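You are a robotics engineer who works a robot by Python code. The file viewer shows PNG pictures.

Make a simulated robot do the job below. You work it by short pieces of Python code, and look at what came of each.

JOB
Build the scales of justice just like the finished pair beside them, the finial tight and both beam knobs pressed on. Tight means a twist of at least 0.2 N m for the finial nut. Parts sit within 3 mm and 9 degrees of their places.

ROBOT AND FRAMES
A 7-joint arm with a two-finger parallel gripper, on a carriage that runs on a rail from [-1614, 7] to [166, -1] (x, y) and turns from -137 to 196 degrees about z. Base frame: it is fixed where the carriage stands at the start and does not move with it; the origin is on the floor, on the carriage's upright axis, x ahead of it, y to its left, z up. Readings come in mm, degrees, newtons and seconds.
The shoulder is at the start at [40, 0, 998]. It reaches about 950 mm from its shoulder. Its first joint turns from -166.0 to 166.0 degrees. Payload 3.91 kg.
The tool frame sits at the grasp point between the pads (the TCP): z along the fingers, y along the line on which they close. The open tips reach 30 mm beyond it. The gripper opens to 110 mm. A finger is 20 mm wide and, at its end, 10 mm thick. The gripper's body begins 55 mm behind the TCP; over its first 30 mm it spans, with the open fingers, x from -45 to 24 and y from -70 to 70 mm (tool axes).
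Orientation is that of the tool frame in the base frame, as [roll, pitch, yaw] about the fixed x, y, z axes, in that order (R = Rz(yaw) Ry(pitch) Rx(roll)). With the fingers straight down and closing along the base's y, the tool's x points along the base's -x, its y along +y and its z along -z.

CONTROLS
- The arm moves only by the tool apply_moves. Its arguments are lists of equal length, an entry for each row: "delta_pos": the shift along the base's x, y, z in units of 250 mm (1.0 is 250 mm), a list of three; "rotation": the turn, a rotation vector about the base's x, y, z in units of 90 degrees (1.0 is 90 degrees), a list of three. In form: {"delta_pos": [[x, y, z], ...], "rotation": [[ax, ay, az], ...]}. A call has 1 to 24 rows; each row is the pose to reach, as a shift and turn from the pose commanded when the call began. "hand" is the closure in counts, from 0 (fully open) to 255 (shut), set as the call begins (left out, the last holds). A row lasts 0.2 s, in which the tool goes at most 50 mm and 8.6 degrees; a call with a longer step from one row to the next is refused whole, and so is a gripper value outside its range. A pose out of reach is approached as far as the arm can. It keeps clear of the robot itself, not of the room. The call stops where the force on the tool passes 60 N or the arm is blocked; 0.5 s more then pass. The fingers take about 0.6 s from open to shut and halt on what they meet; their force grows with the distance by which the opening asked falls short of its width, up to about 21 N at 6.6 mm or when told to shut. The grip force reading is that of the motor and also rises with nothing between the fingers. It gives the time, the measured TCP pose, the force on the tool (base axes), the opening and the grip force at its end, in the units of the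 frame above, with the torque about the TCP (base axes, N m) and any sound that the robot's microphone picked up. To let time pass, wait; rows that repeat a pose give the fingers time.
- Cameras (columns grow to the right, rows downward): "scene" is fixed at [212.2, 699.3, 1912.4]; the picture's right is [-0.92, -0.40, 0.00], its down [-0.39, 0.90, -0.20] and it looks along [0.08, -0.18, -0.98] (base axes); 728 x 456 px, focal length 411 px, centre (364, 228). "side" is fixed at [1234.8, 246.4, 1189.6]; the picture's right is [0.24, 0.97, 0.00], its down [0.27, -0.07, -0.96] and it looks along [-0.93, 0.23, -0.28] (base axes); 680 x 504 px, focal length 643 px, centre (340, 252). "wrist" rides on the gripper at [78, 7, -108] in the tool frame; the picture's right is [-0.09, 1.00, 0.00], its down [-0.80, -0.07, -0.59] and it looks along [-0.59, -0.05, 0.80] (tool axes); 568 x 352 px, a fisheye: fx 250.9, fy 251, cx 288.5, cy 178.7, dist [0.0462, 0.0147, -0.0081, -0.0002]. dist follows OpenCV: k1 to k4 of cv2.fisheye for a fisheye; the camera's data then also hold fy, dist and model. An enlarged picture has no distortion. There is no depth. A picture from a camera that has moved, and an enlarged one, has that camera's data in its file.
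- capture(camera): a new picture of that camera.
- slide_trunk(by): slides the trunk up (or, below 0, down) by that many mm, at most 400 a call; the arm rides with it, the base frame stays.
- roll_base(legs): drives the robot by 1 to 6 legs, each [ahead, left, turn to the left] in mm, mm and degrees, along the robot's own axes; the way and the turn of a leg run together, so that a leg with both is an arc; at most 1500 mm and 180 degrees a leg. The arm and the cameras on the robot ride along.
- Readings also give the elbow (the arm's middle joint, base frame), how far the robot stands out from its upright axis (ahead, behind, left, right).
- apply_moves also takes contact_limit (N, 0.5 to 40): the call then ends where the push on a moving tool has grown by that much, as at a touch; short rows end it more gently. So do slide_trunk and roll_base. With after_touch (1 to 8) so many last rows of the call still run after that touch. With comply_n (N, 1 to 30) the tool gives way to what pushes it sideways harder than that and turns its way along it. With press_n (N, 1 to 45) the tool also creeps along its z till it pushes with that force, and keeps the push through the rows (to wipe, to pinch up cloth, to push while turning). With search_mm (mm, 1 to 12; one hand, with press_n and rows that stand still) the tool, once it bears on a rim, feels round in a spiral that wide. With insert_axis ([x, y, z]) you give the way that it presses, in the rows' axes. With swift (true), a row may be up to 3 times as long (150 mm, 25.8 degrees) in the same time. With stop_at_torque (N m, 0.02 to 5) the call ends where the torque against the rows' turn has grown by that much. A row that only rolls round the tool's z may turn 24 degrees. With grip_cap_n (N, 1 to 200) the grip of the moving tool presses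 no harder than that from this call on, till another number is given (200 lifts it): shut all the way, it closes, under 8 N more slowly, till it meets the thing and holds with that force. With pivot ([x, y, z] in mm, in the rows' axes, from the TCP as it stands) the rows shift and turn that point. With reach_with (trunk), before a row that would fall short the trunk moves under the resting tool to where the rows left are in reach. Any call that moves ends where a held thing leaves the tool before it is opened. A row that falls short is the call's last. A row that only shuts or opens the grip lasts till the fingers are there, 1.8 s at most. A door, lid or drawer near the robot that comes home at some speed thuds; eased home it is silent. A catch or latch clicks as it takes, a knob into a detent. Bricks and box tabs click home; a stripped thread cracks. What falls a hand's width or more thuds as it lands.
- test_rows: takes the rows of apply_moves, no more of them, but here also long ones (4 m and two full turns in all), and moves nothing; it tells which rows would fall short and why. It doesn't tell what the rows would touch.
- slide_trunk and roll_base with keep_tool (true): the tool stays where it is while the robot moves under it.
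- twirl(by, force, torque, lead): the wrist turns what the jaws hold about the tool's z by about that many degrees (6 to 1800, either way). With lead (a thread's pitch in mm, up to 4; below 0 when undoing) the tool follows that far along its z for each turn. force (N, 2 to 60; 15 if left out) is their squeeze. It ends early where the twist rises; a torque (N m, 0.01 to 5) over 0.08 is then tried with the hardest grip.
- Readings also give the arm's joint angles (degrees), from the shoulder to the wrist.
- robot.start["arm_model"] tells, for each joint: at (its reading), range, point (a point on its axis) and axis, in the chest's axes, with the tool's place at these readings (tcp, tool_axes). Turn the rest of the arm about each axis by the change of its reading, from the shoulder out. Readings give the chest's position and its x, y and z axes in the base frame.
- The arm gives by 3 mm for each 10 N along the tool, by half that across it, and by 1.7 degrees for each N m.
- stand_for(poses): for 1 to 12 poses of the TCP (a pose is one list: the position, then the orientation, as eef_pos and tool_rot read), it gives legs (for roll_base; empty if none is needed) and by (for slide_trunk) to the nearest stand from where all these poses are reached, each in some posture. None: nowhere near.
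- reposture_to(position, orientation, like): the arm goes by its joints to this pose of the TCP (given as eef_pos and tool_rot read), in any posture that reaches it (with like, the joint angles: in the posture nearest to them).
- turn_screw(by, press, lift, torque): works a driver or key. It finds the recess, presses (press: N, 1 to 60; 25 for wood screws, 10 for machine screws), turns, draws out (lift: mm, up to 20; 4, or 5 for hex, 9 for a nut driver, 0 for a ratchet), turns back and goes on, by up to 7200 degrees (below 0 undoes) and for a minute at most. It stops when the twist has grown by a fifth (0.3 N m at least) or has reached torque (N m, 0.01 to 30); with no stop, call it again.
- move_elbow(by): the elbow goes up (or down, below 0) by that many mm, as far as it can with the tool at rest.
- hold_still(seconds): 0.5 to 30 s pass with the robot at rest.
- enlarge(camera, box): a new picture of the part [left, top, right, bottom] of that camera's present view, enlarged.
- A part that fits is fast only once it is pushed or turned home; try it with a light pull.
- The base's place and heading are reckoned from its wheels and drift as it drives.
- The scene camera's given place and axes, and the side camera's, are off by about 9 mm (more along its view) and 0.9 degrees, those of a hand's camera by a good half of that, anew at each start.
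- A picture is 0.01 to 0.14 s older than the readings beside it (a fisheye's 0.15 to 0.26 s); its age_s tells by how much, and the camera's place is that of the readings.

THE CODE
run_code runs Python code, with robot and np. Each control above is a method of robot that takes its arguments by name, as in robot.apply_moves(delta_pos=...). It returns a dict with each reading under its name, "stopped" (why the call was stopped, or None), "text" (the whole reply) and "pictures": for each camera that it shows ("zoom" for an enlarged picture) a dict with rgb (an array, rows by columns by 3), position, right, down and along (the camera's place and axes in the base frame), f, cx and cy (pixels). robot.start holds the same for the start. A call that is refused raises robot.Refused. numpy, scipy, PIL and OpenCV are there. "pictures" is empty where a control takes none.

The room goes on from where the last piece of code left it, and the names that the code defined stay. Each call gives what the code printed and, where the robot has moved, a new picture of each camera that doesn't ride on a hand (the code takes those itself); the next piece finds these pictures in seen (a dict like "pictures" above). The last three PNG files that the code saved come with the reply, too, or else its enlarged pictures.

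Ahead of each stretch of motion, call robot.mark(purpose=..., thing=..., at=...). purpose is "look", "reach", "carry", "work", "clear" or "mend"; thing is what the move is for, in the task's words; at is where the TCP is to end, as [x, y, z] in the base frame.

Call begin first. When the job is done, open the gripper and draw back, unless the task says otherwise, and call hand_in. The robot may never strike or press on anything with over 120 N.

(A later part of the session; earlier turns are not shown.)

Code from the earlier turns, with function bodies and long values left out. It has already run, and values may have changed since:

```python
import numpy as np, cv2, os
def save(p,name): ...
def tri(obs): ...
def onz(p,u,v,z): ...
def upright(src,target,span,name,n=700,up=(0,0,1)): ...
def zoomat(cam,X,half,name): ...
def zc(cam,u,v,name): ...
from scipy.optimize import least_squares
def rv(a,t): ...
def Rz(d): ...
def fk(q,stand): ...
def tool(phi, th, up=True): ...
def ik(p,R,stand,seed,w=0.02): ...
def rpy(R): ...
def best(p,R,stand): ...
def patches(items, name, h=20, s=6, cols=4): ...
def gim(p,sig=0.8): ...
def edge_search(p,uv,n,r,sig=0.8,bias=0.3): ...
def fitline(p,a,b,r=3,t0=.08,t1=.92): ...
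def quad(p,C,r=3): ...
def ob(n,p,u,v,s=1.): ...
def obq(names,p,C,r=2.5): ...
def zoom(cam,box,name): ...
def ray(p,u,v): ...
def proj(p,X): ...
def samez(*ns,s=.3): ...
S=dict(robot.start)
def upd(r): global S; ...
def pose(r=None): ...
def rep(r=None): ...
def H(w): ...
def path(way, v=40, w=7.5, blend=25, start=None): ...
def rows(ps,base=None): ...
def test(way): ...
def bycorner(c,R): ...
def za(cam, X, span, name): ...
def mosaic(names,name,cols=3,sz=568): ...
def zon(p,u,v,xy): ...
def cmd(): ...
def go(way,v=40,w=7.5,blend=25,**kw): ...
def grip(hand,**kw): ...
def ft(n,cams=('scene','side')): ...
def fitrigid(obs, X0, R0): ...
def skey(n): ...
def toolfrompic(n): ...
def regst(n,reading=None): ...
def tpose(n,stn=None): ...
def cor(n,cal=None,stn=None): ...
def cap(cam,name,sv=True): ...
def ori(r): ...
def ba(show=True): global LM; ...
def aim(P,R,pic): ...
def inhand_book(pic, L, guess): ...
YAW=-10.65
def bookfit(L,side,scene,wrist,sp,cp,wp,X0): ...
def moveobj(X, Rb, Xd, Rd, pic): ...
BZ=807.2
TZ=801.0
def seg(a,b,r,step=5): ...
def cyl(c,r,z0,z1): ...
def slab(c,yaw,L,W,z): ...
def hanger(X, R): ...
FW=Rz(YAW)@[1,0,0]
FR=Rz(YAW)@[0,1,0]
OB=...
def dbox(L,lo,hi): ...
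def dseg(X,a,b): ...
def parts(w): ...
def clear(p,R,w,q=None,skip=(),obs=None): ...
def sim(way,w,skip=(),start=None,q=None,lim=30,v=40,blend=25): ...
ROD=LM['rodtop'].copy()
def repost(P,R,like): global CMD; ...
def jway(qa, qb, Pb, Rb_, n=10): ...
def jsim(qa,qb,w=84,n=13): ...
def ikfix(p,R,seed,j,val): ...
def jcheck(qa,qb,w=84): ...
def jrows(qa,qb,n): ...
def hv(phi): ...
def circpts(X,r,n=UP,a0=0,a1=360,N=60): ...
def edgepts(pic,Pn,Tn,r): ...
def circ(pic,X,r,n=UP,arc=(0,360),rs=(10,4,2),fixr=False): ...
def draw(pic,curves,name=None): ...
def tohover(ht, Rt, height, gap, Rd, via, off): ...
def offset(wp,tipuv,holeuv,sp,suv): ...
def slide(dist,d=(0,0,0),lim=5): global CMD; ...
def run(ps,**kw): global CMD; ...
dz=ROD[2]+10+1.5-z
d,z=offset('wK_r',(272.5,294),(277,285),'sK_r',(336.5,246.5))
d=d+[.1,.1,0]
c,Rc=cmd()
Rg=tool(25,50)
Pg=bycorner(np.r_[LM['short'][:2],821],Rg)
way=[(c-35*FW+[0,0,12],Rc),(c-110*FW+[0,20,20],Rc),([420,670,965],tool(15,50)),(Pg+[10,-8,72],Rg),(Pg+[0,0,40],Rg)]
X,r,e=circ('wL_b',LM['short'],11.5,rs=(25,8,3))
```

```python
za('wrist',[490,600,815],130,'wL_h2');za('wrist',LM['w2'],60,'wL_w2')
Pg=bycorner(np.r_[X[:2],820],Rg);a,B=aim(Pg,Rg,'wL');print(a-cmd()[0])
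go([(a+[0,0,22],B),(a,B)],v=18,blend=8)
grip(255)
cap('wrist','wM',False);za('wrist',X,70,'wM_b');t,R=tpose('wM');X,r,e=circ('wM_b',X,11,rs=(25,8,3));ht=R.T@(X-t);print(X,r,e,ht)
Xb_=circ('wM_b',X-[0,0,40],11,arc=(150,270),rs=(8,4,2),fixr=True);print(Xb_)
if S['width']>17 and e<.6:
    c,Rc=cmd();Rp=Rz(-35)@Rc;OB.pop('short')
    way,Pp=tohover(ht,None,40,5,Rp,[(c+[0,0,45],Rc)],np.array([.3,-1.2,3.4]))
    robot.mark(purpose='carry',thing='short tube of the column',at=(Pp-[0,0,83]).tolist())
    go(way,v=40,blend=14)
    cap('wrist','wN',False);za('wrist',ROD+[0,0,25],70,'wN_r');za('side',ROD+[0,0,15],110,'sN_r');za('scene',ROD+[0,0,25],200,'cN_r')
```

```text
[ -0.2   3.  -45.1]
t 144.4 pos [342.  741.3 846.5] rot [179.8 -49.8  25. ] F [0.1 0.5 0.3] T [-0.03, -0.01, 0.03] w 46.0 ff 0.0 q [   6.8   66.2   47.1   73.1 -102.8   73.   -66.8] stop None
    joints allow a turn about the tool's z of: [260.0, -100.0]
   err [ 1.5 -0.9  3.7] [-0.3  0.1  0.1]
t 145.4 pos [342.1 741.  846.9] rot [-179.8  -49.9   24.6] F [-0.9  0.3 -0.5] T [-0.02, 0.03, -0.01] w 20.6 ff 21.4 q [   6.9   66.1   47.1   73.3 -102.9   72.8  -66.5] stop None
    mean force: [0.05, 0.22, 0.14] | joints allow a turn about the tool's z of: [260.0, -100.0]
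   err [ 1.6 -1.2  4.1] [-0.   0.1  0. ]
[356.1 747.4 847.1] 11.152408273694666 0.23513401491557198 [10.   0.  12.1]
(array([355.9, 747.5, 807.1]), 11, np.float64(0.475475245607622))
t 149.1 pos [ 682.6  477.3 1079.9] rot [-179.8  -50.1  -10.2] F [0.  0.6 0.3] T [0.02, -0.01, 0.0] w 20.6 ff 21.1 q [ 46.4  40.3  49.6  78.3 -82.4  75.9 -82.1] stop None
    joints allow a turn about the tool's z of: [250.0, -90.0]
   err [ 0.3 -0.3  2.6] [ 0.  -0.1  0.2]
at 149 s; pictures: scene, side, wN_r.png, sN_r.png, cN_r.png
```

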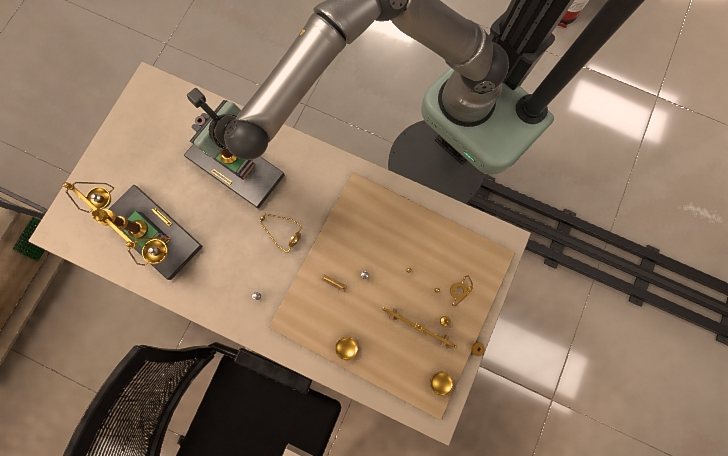

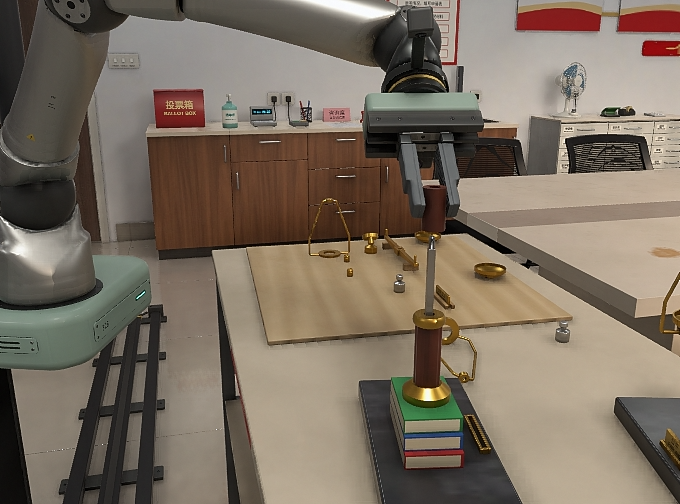

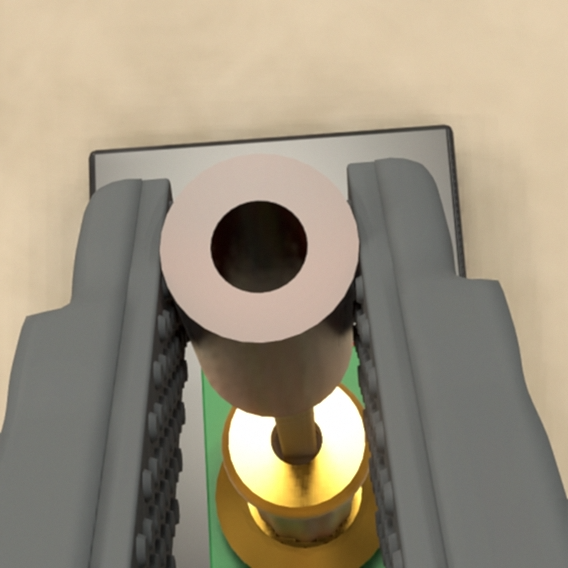

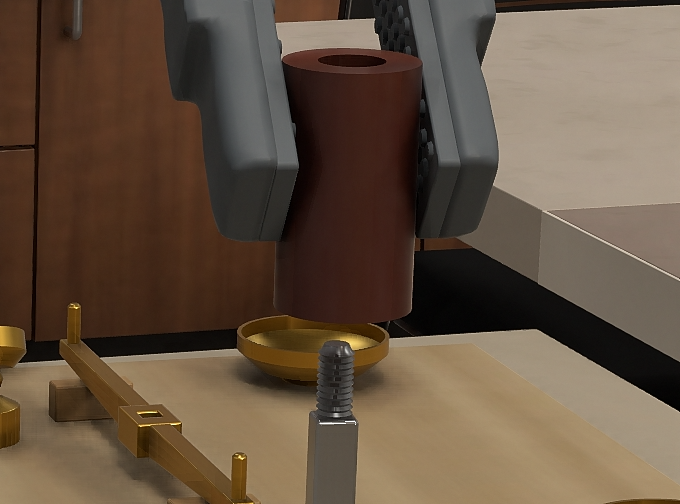

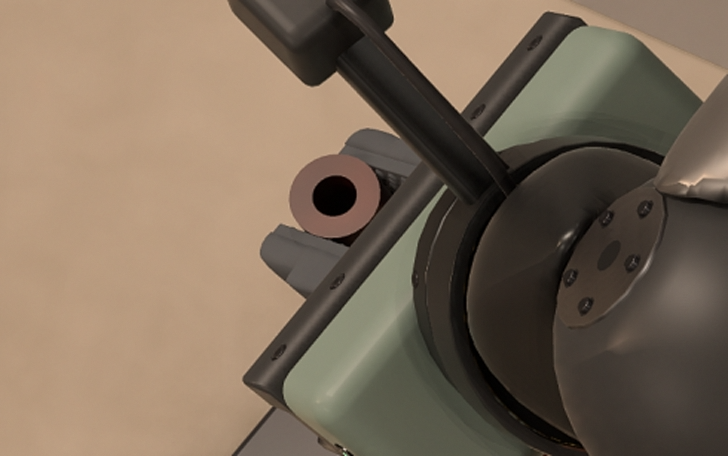

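```python
X,e=tri([('sN_r',352,60.5),('cN_r',334.5,196)]);b=zon('sN_r',342.8,303,X)-ROD;print(X-ROD,b)
c,Rc=cmd();d=-np.r_[b[:2],0]+[.3,.7,0];dz=1.5-b[2]
go([(c+d+[0,0,dz],Rc),(c+d+[0,0,dz-10],Rc)],v=5,blend=1,contact_limit=6)
za('side',ROD+[0,0,10],110,'sO_r');za('scene',ROD+[0,0,25],200,'cO_r')
```

```text
[-1.2  1.1 45.7] [-1.2  1.3  6.2]
t 150.3 pos [ 684.8  477.9 1065.8] rot [-179.8  -50.1  -10.2] F [-0.3  0.7 -1.2] T [0.01, -0.02, -0.02] w 20.6 ff 21.5 q [ 47.2  41.4  50.3  79.5 -83.9  75.5 -80.6] stop None
    joints allow a turn about the tool's z of: [250.0, -90.0]
   err [1.  0.9 3.2] [ 0.  -0.1  0.2]
at 150 s; pictures: scene, side, sO_r.png, cO_r.png
```

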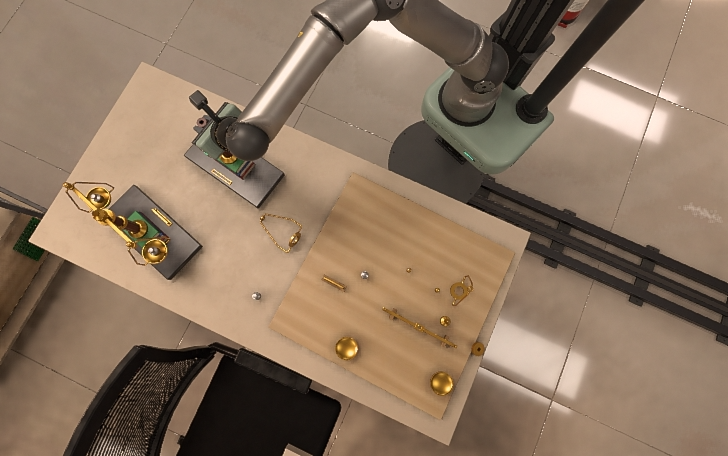

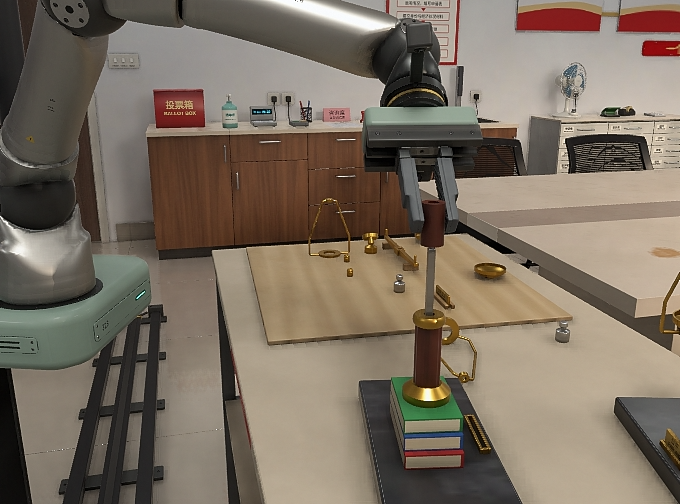

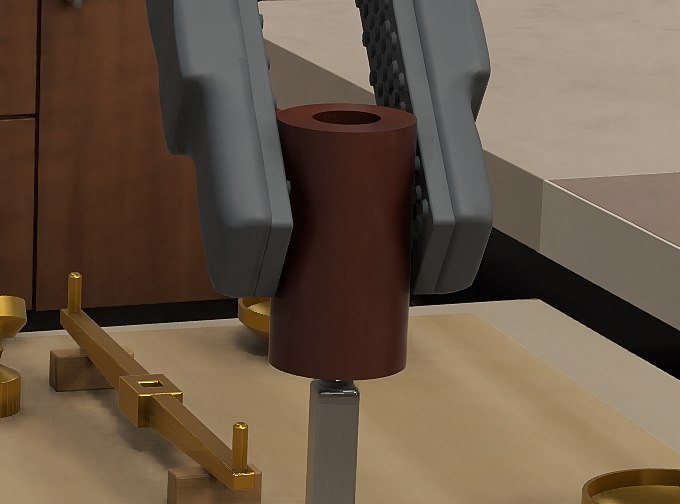

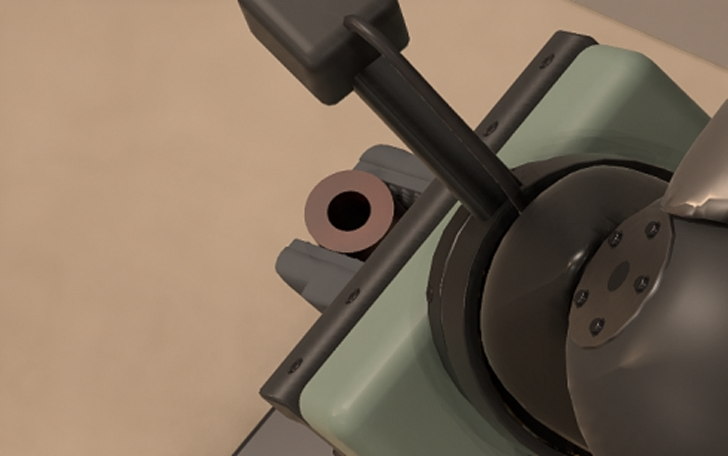

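```python
X,e=tri([('sO_r',347,117.5),('cO_r',349,211)]);b=zon('sO_r',337.7,360,X)-ROD;print(X-ROD,b)
c,Rc=cmd();d=-np.r_[b[:2],0]*.35
go([(c+d+[0,0,-2],Rc),(c+d+[0,0,-18],Rc)],v=5,blend=.5,contact_limit=7)
if not S['stopped']: slide(X[2]-18-997.3)
za('side',ROD-[0,0,40],170,'sK_r');
```

```text
[ 1.4 -0.4 32.2] [ 1.5 -0.3 -7.6]
t 151.7 pos [ 684.1  475.2 1062.4] rot [-179.8  -50.1  -10.3] F [0.8 0.1 0. ] T [-0.01, -0.02, 0.01] w 20.6 ff 21.2 q [ 47.   41.4  49.7  80.2 -84.   75.1 -79.9] stop stopped in row 4: the force on the tool changed by as much as was asked; the commanded pose now lies on the row's line, as far along as the tool got
    joints allow a turn about the tool's z of: [250.0, -90.0] | stopped in row 4: the force on the tool changed by as much as was asked; the commanded pose now lies on the row's line, as far along as the tool got
at 152 s; pictures: scene, side, sK_r.png
```

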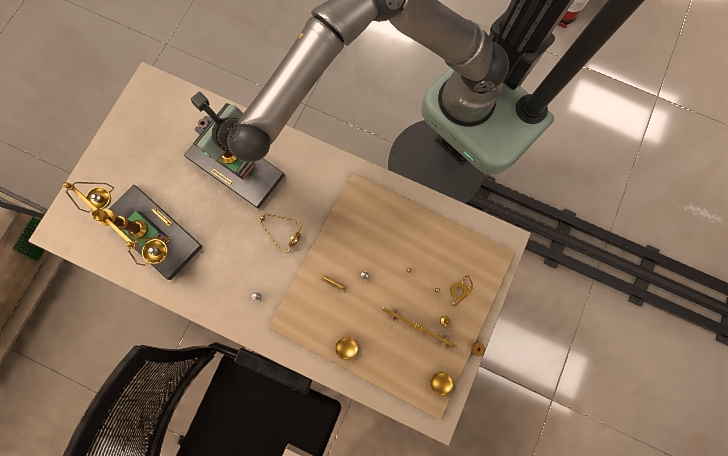

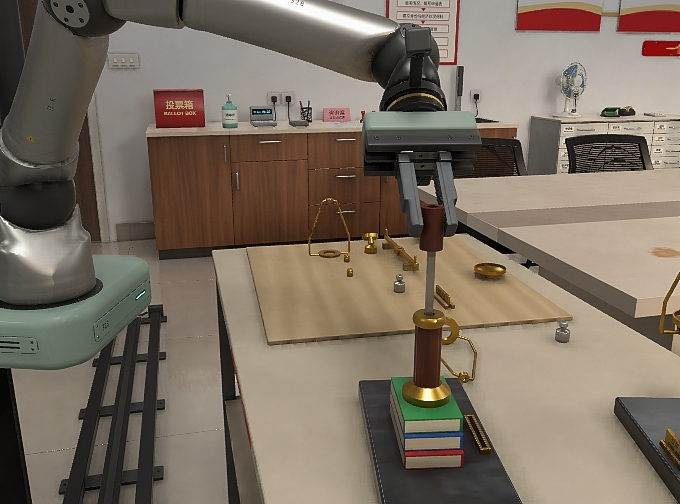

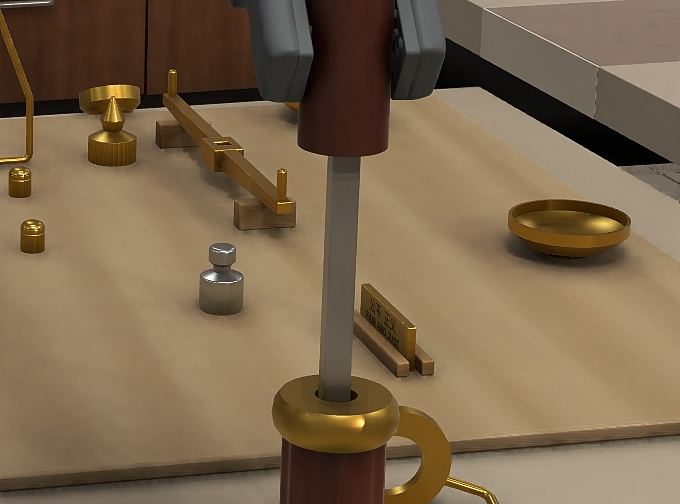

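```python
CMD=(np.r_[(c+d)[:2],pose()[0][2]-3.2],Rc);c,Rc=cmd()
run([(c+[-.6,.4,.3],Rc)]*3,press_n=6,search_mm=2,insert_axis=[0,0,-1])
za('side',ROD-[0,0,40],170,'sK_r');
```

```text
t 160.1 pos [684.  477.7 995.1] rot [180. -50. -10.] F [0.4 0.3 0.1] T [0.0, 0.02, -0.01] w 20.6 ff 21.0 q [ 45.3  44.5  45.5  84.6 -87.2  71.5 -72.5] stop stopped in row 3: it sank and bears again, or is held from two sides; the commanded pose is now the measured one
    mean force: [-0.25, 0.0, 1.42] | joints allow a turn about the tool's z of: [240.0, -100.0] | the tool went since the first touch: [0.4, 0.7, -65.3] | stopped in row 3: it sank and bears again, or is held from two sides; the commanded pose is now the measured one
at 160 s; pictures: scene, side, sK_r.png
```

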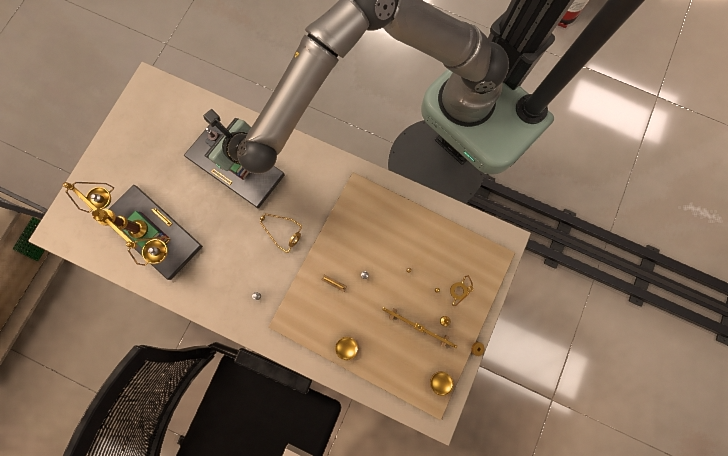

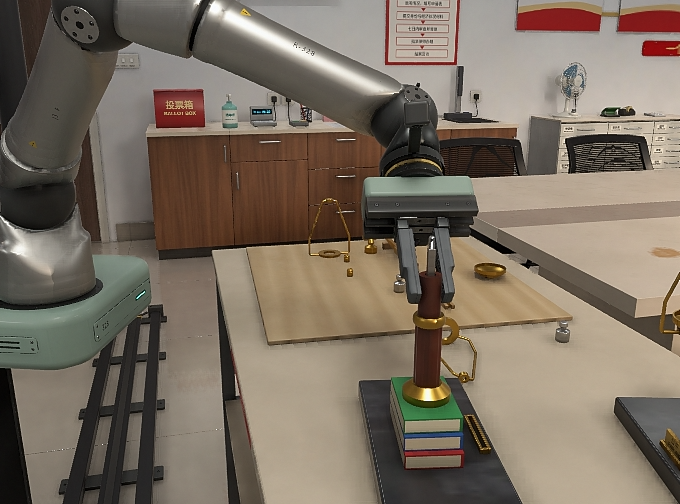

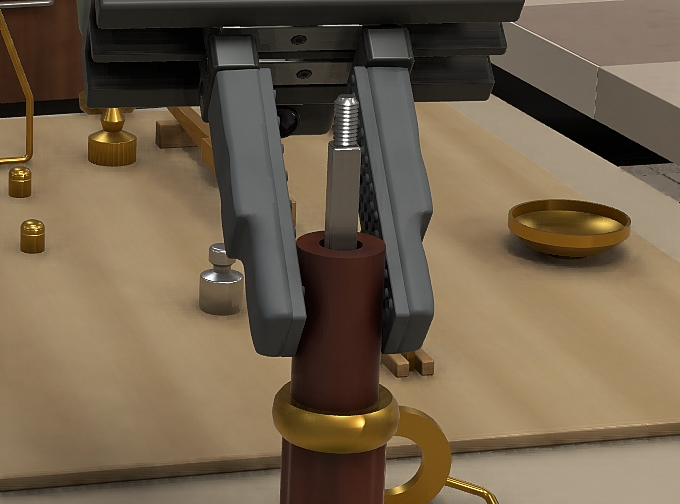

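```python
OB['short']=cyl(ROD,11,957,997)
def circ3(pics,X,r,n,rs=(6,3,2),shift=True):
    X=np.array(X,float);n=np.array(n,float)/np.linalg.norm(n);sh={p:np.zeros(2) for p in pics}
    for k in rs:
        E={}
        for p in pics:
            Pn,Tn=circpts(X,r,n);uv=proj(p,Pn)+sh[p];d=proj(p,Pn+.05*Tn)+sh[p]-uv;d/=np.linalg.norm(d,axis=1)[:,None];nn=np.c_[-d[:,1],d[:,0]]
            e,g=edge_search(p,uv,nn,k);E[p]=(e,nn,g>3)
        u=np.cross([0,1,0],n);u/=np.linalg.norm(u);v=np.cross(n,u)
        def f(x):
            n2=n+x[4]*u+x[5]*v;n2/=np.linalg.norm(n2);o=[]
            for i,p in enumerate(pics):
                e,nn,m=E[p];s=x[6+2*i:8+2*i];o+=[((proj(p,circpts(X+x[:3],r+x[3],n2)[0])+s-e)*nn).sum(1)[m],s/3]
            return np.concatenate(o)
        s=least_squares(f,np.r_[np.zeros(6),np.concatenate([sh[p] for p in pics])],loss='cauchy',f_scale=.7).x
        X=X+s[:3];r+=s[3];n=n+s[4]*u+s[5]*v;n/=np.linalg.norm(n);sh={p:s[6+2*i:8+2*i] for i,p in enumerate(pics)}
    return X,r,n,sh
Xc,rc,nc,sh=circ3(['c1','wa_ring1','wh_cap'],LM['cap'],17.5,[-.3,0,.95],rs=(8,5,3,2));print(Xc,rc,nc.round(3).tolist(),np.degrees(np.arccos(nc[2])),sh)
for p in['c1','wh_cap','s5']: draw(p,[circpts(Xc,rc,nc)[0],circpts(Xc-8*nc,rc,nc)[0],circpts(Xc-15*nc,12,nc)[0]],'d_'+p)
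print(onz('c1',530,200,BZ),onz('c1',480,305,BZ),onz('c1',590,215,TZ),onz('c1',550,330,TZ))
```

```text
[-108.5  663.   818. ] 17.94782896400805 [-0.455, 0.02, 0.89] 27.091588820377936 {'c1': array([-0.7,  0.5]), 'wa_ring1': array([-1.9, -0.1]), 'wh_cap': array([0.7, 1.4])}
[-100.3  642.9  807.2] [-96.5 692.8 807.2] [-128.3  637.7  801. ] [-129.8  689.9  801. ]
at 160 s; pictures: d_c1.png, d_wh_cap.png, d_s5.png
```

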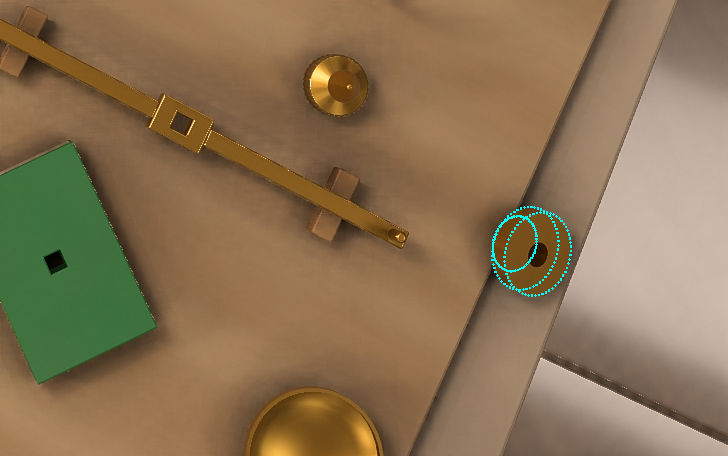

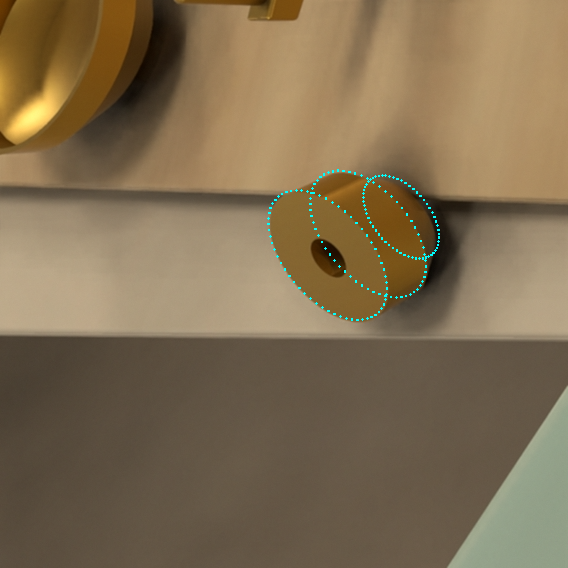

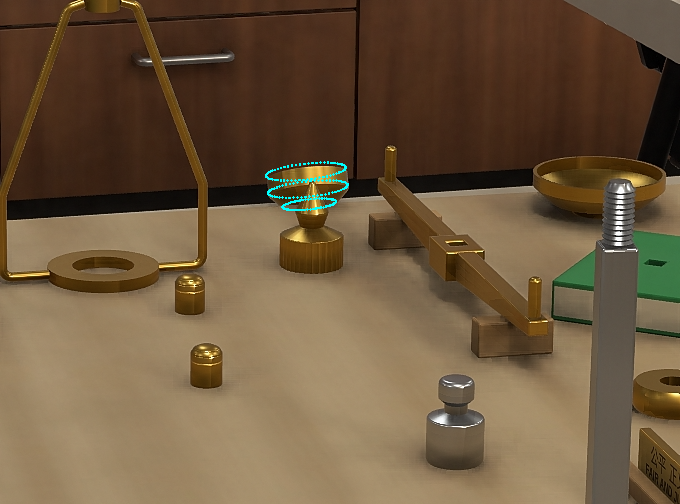

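```python
CAPC=(Xc,nc)
PL=np.array([303.5,663.8,827.2]);Rg=tool(177.3,40,False);Pg=bycorner(PL-2*hv(177.3)+[0,0,-11.5],Rg)
CMD=pose();c,Rc=cmd()
way=[(c-35*FW+[0,0,8],Rc),(c-120*FW+[0,30,8],tool(-8,35)),([400,630,960],tool(177.3,20,False)),(Pg+[8,0,70],Rg),(Pg+[0,0,35],Rg)]
q=sim(way+[(Pg,Rg)],34,skip=('plate',));test(way+[(Pg,Rg)])
SLOT=np.r_[(ROD+56*FR)[:2],827.2]
Rp=tool(YAW,40,False);Pp=bycorner(SLOT-2*FW+[0,0,2.5],Rp)
way2=[(Pg+[0,0,45],Rg),([440,640,935],tool(100,40,False)),(Pp-90*FW+[0,15,50],tool(5,40,False)),(Pp-15*FW+[0,0,26],Rp),(Pp+[0,0,11],Rp)]
q=sim(way2+[(Pp,Rp)],12,skip=('plate',),start=(Pg,Rg),q=q,blend=14)
```

```text
17 rows; ik err 0.0 margin 29 jump 6 q [ 31.9  80.8  74.1  61.2 -33.5  77.  -88.9] {'rod': (10.2, 'tip+', 0), 'h2': (22.9, 'cam', 16), 'long': (24.6, 'tip+', 0), 'bead': (14.5, 'tip+', 0), 'short': (4.2, 'tip+', 0)}
every row is in reach
29 rows; ik err 0.0 margin 36 jump 11 q [ -4.9  60.8 -40.4  71.   -3.6  38.3  70.7] {'rod': (25.6, 'body', 28), 'base': (8.9, 'tip-', 28), 'books': (6.0, 'fin-', 28), 'foot': (10.7, 'fin-', 27), 'long': (17.9, 'body', 28), 'bead': (23.0, 'motor', 27)}
at 160 s; pictures: scene, side
```

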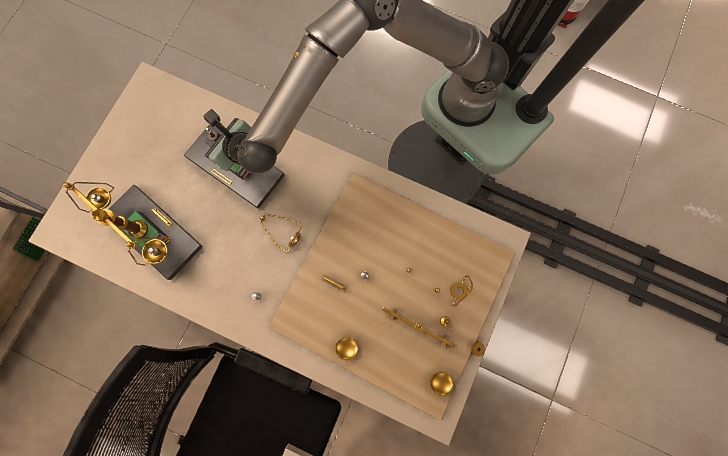

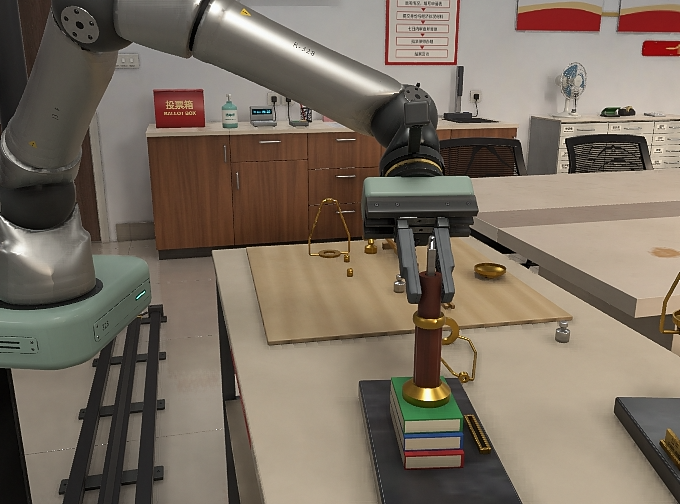

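```python
robot.mark(purpose='clear',thing='short tube of the column',at=way[1][0].tolist())
grip(H(34))
robot.mark(purpose='reach',thing='nameplate',at=Pg.tolist())
go(way,v=42,hand=H(20));print(S['elbow'])
cap('wrist','wP');za('wrist',PL-[0,0,5],70,'wP_p');za('side',PL+[0,0,15],110,'sP_p')
```

```text
t 160.6 pos [684.  477.7 995.1] rot [180.  -50.   -9.9] F [-0.3  0.2  0.2] T [-0.01, 0.0, 0.01] w 34.4 ff 0.1 q [ 45.3  44.5  45.5  84.6 -87.2  71.5 -72.5] stop None
    mean force: [0.13, 0.23, -0.19] | joints allow a turn about the tool's z of: [240.0, -100.0]
   err [0. 0. 0.] [0.  0.  0.1]
t 164.3 pos [317.7 662.3 880.4] rot [-179.9   40.    -2.3] F [-0.4  0.1 -0.2] T [0.0, -0.01, -0.02] w 19.4 ff 0.0 q [ 31.7  77.3  74.1  60.7 -30.6  79.2 -88.3] stop None
    joints allow a turn about the tool's z of: [290.0, -90.0]
   err [ 0.6 -0.9  0.3] [ 0.1 -0.   0.3]
[450.2, 293.0, 1070.8]
at 164 s; pictures: scene, side, wP.png, wP_p.png, sP_p.png
```

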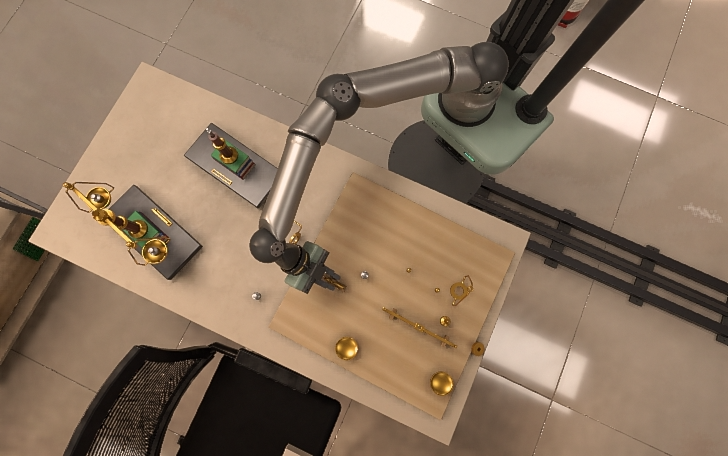

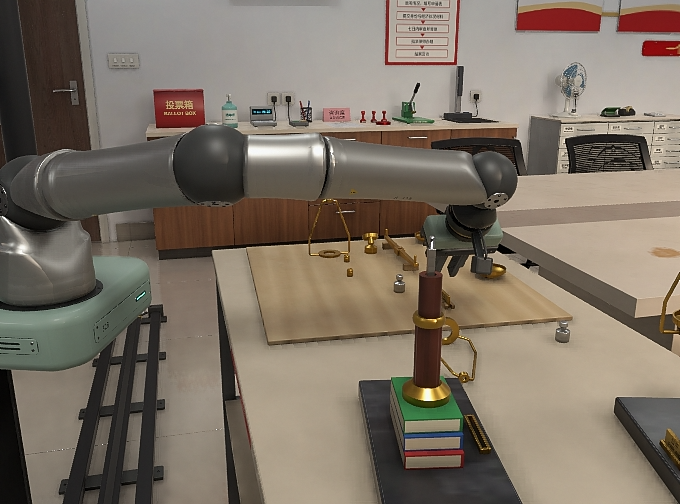

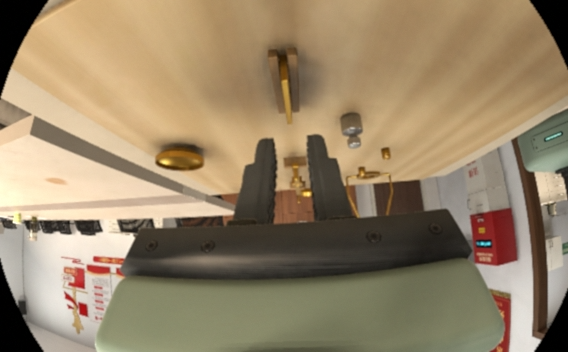

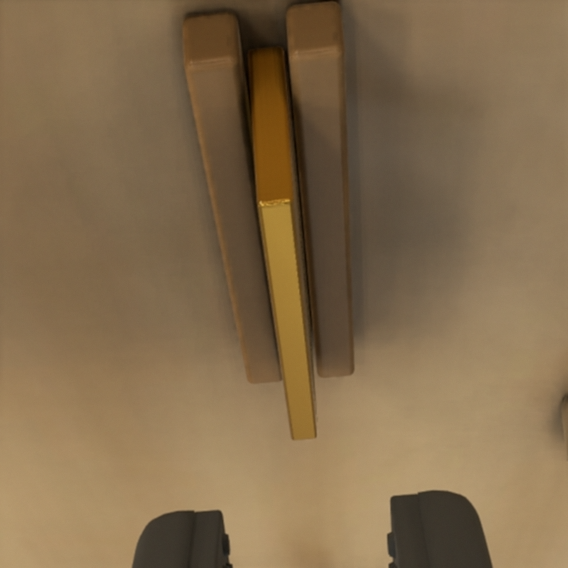

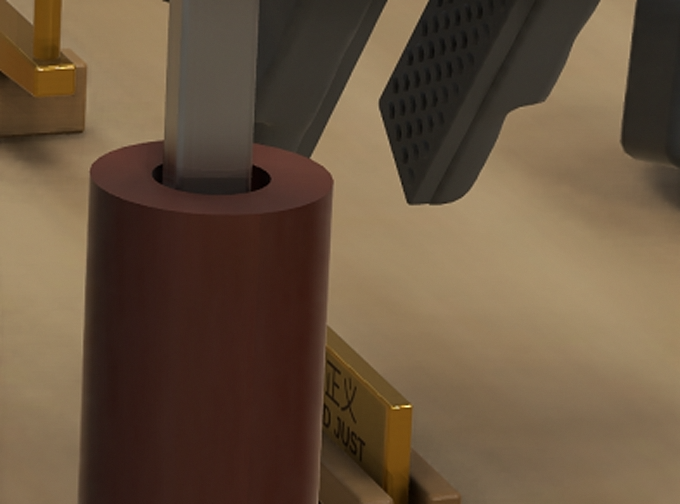

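```python
A_=[onz('wP_p',*uv,827.2) for uv in[(259,205),(291,204),(292,440),(316,439)]];print(np.array(A_));print(onz('wP_p',250,48,BZ),onz('wP_p',283,47,BZ),zon('wP_p',201,68,[338,670]),zon('wP_p',201,15,[338,670]))
n_=(A_[0]+A_[1])/2;f_=(A_[2]+A_[3])/2;yp=np.degrees(np.arctan2(*(f_-n_)[[1,0]]));print(np.linalg.norm(f_-n_),yp,(n_+f_)/2)
M=(n_+f_)/2;M=M+hv(yp)*np.dot(PL-M,hv(yp))*.8
Rg=tool(yp,40,False);Pg=bycorner(M-2*hv(yp)+[0,0,-11.3],Rg);a,B=aim(Pg,Rg,'wP');print(a-cmd()[0])
go([(a+[0,0,20],B),(a,B)],v=14,blend=8,contact_limit=6)
cap('wrist','wQ',False);za('wrist',PL-[0,0,5],60,'wQ_p')
```

```text
[[331.9 663.6 827.2]
 [331.4 660.1 827.2]
 [273.5 666.6 827.2]
 [273.  662.9 827.2]]
[332.  663.5 807.2] [331.5 659.8 807.2] [337.8 668.3 813.9] [337.7 668.1 807.2]
58.42405863911715 177.12301763505852 [302.5 663.3 827.2]
[ -1.4   0.4 -36. ]
t 166.2 pos [315.8 663.7 845. ] rot [179.9  40.   -3. ] F [-0.1 -0.2 -0.2] T [-0.02, 0.01, 0.02] w 19.4 ff 0.1 q [ 31.4  79.7  72.3  61.2 -31.4  76.2 -89.4] stop None
    joints allow a turn about the tool's z of: [300.0, -90.0]
   err [0.1 0.1 0.9] [-0.  -0.   0.2]
at 166 s; pictures: scene, side, wQ_p.png
```

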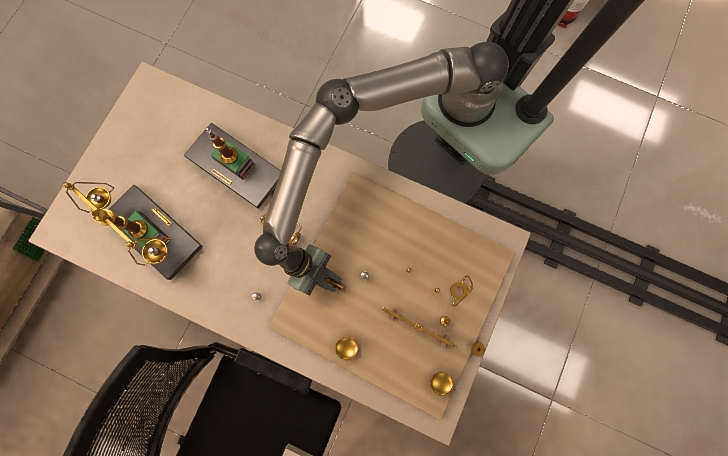

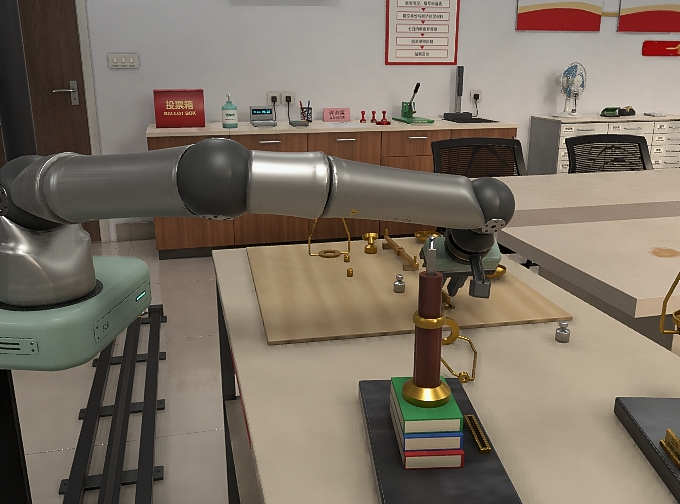

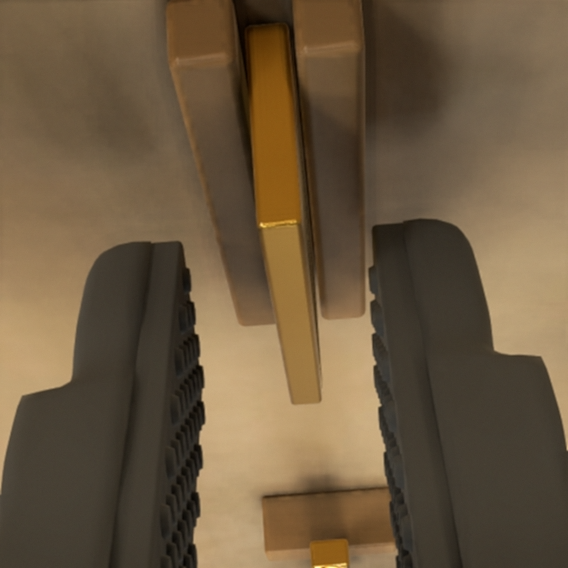

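```python
grip(255)
cap('wrist','wR',False);za('wrist',PL-[0,0,5],60,'wR_p')
t,R=tpose('wR');c,Rc=cmd();ht=R.T@(np.r_[PL[0],t[1]+.6,827.2]-t);ht[1]=0;print(ht)
Rp=tool(YAW,40,False)@R.T@Rc
Pp=SLOT+[0,0,14+8]-Rp@ht-(t-c);OB.pop('plate')
way2=[(c+[0,0,45],Rc),([440,640,935],tool(100,40,False)),(Pp-90*FW+[0,15,40],tool(5,40,False)),(Pp-15*FW+[0,0,18],Rp),(Pp+[0,0,12],Rp),(Pp+[0,0,6],Rp)]
q=sim(way2,4,blend=14)
robot.mark(purpose='carry',thing='nameplate',at=(Pp-[0,0,8]).tolist())
go(way2,v=40,blend=14);print(S['elbow'])
cap('wrist','wS',False);za('wrist',SLOT+[0,0,8],70,'wS_p');za('side',SLOT+[0,0,10],110,'sS_p');za('scene',SLOT+[0,0,10],200,'cS_p')
```

```text
t 166.8 pos [315.7 663.3 845. ] rot [180.  40.  -3.] F [ 0.8 -0.4  1. ] T [0.0, -0.02, -0.01] w 2.8 ff 21.6 q [ 31.5  79.6  72.3  61.3 -31.4  76.1 -89.4] stop None
    mean force: [-0.11, -0.16, -0.03] | joints allow a turn about the tool's z of: [300.0, -90.0]
   err [-0.  -0.3  0.9] [ 0.1 -0.1  0.1]
[ 2.4  0.  21.2]
29 rows; ik err 0.0 margin 37 jump 11 q [ -6.2  61.  -43.7  70.5   0.8  39.3  67.4] {'rod': (23.8, 'body', 28), 'base': (21.7, 'tip-', 28), 'books': (10.5, 'fin-', 28), 'foot': (14.5, 'fin-', 28), 'long': (16.0, 'body', 28), 'bead': (21.1, 'body', 28), 'short': (28.7, 'motor', 28)}
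t 173.7 pos [698.2 532.  870.1] rot [179.6  40.  169.3] F [ 0.2 -0.8  0. ] T [0.01, 0.01, -0.01] w 2.8 ff 20.9 q [ -4.   59.4 -39.   70.4  -5.5  39.2  71. ] stop None
    joints allow a turn about the tool's z of: [130.0, -270.0]
   err [ 1.   0.8 -2. ] [0.3 0.1 0.3]
[295.3, 358.5, 1168.6]
at 174 s; pictures: scene, side, wS_p.png, sS_p.png, cS_p.png
```

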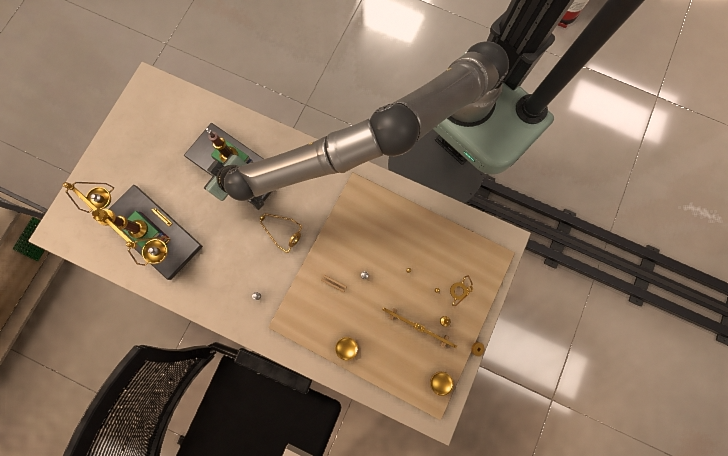

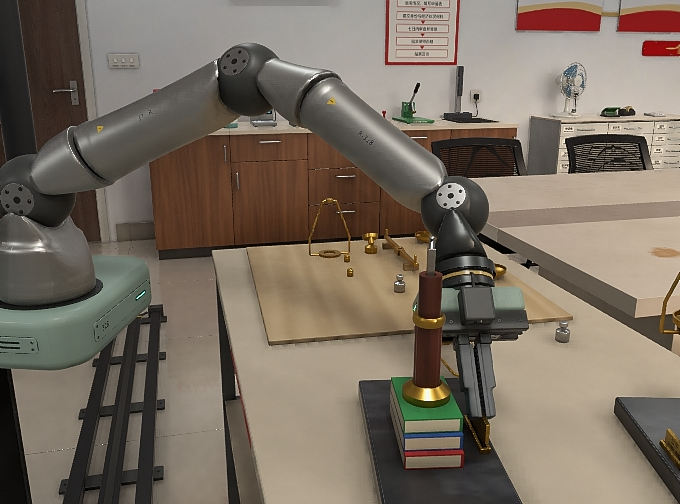

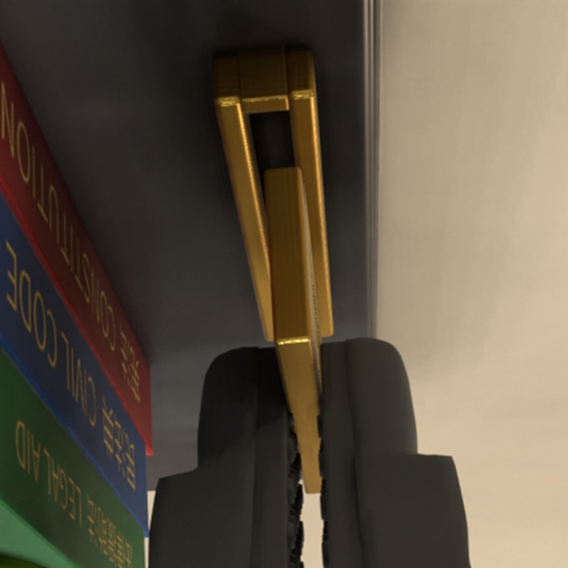

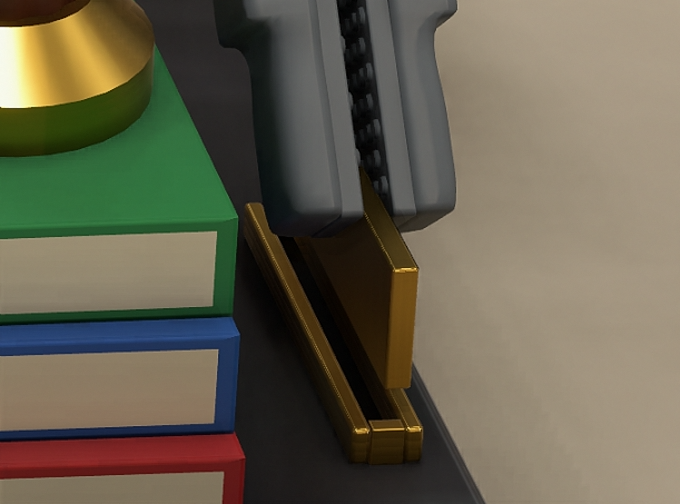

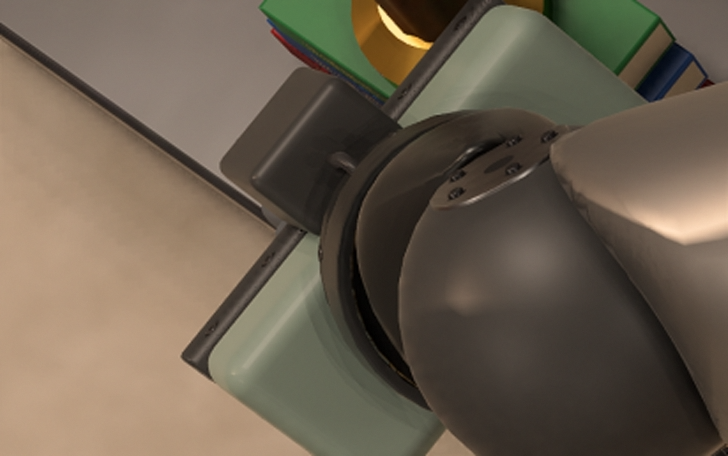

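```python
def plateoff(sp,sslot,sb,wp,wslot,wb,hs=0):
    Sf=onz(sp,*sslot,827.2);Sn=onz(wp,*wslot,827.2);gap=1.3
    def f(x):
        a=Sf+(x[0]-gap/2)*FW+x[1]*FR+[0,0,x[3]+hs];b=Sn+(x[0]+gap/2)*FW+x[2]*FR+[0,0,x[3]+hs]
        return np.r_[proj(sp,a)[0]-sb,proj(wp,b)[0]-wb]
    x=least_squares(f,[0,0,0,5]).x;print('slot ends',Rz(-YAW)@(Sf-ROD),Rz(-YAW)@(Sn-ROD),'along %.2f side far %.2f near %.2f up %.2f'%tuple(x));return x
x=plateoff('sS_p',(385,420),(399,388),'wS_p',(267,112),(283,169))
x2=plateoff('sS_p',(385,420),(405.5,268),'wS_p',(267,112),(293.5,342),20)
```

```text
slot ends [  29.6   55.1 -208.4] [ -29.4   56.7 -208.4] along 1.32 side far 1.52 near 1.21 up 5.75
slot ends [  29.6   55.1 -208.4] [ -29.4   56.7 -208.4] along 1.32 side far 1.18 near 1.05 up 5.69
at 174 s; pictures: none, as the robot has not moved
```

```python
c,Rc=cmd();d=-1.3*FW-1.2*FR
go([(c+d+[0,0,-1.5],Rc),(c+d+[0,0,-4.4],Rc)],v=3,blend=.5,contact_limit=5)
cap('wrist','wT',False);za('wrist',SLOT+[0,0,4],70,'wT_p');za('side',SLOT+[0,0,10],110,'sT_p')
```

```text
t 174.6 pos [696.1 530.6 868.4] rot [179.7  40.  169.3] F [ 0.9  0.1 -1.2] T [0.02, -0.01, 0.01] w 2.8 ff 21.1 q [ -4.3  59.4 -39.1  71.   -5.5  38.8  71.2] stop None
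    joints allow a turn about the tool's z of: [130.0, -270.0]
   err [0.4 0.3 0.7] [0.2 0.1 0.2]
at 175 s; pictures: scene, side, wT_p.png, sT_p.png
```

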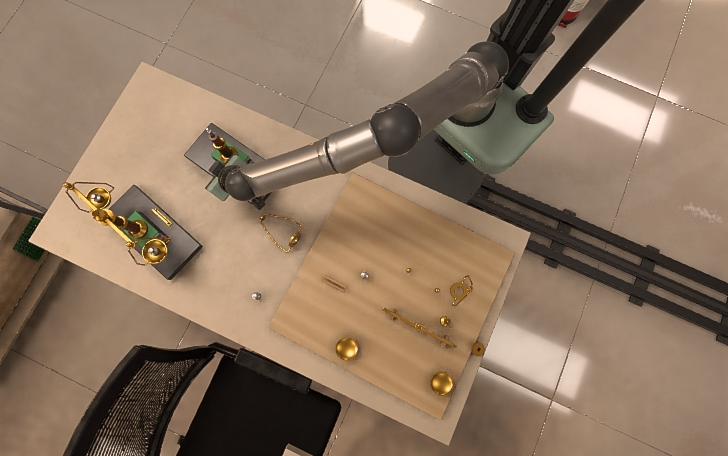

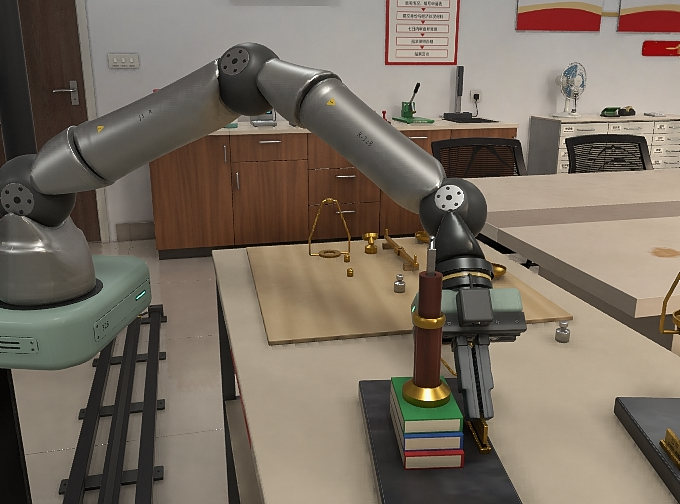

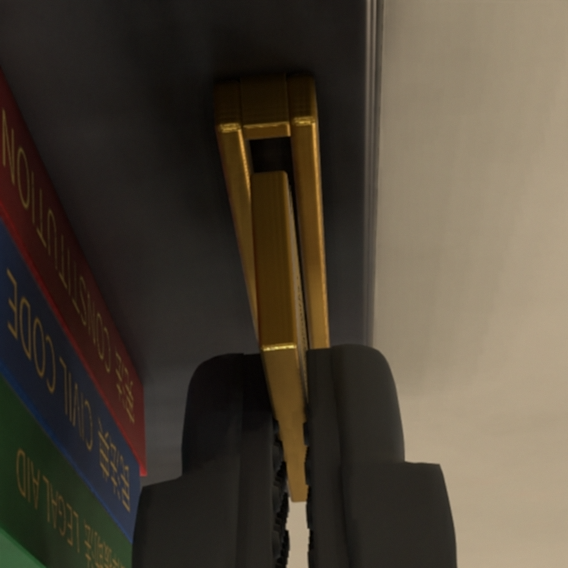

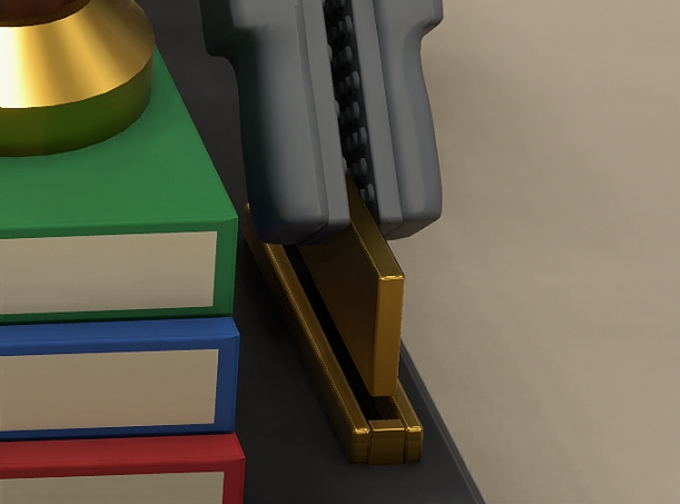

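```python
x=plateoff('sT_p',(385,420),(384,396),'wT_p',(269,138),(269,172))
x2=plateoff('sT_p',(385,420),(391.5,277),'wT_p',(269,138),(278.5,347),20)
c,Rc=cmd();d=-.6*x[0]*FW-.3*(x[1]+x[2])*FR;print(d)
go([(c+d+[0,0,-2],Rc),(c+d+[0,0,-x[3]-8],Rc)],v=3,blend=.5,contact_limit=5)
cap('wrist','wT',False);za('wrist',SLOT+[0,0,4],70,'wT_p');za('side',SLOT+[0,0,10],110,'sT_p')
```

```text
slot ends [  29.6   55.1 -208.4] [ -30.7   56.6 -208.4] along -0.04 side far -0.18 near -0.26 up 3.60
slot ends [  29.6   55.1 -208.4] [ -30.7   56.6 -208.4] along -0.14 side far -0.32 near -0.50 up 3.38
[0.  0.1 0. ]
t 176.0 pos [694.7 530.8 865.4] rot [179.6  40.  169.3] F [-0.4  0.6 -0.3] T [0.04, 0.04, 0.01] w 2.8 ff 20.8 q [ -4.3  59.6 -39.1  71.1  -5.4  38.5  71.4] stop stopped in row 4: the force on the tool changed by as much as was asked; the commanded pose now lies on the row's line, as far along as the tool got
    joints allow a turn about the tool's z of: [130.0, -270.0] | stopped in row 4: the force on the tool changed by as much as was asked; the commanded pose now lies on the row's line, as far along as the tool got
at 176 s; pictures: scene, side, wT_p.png, sT_p.png
```

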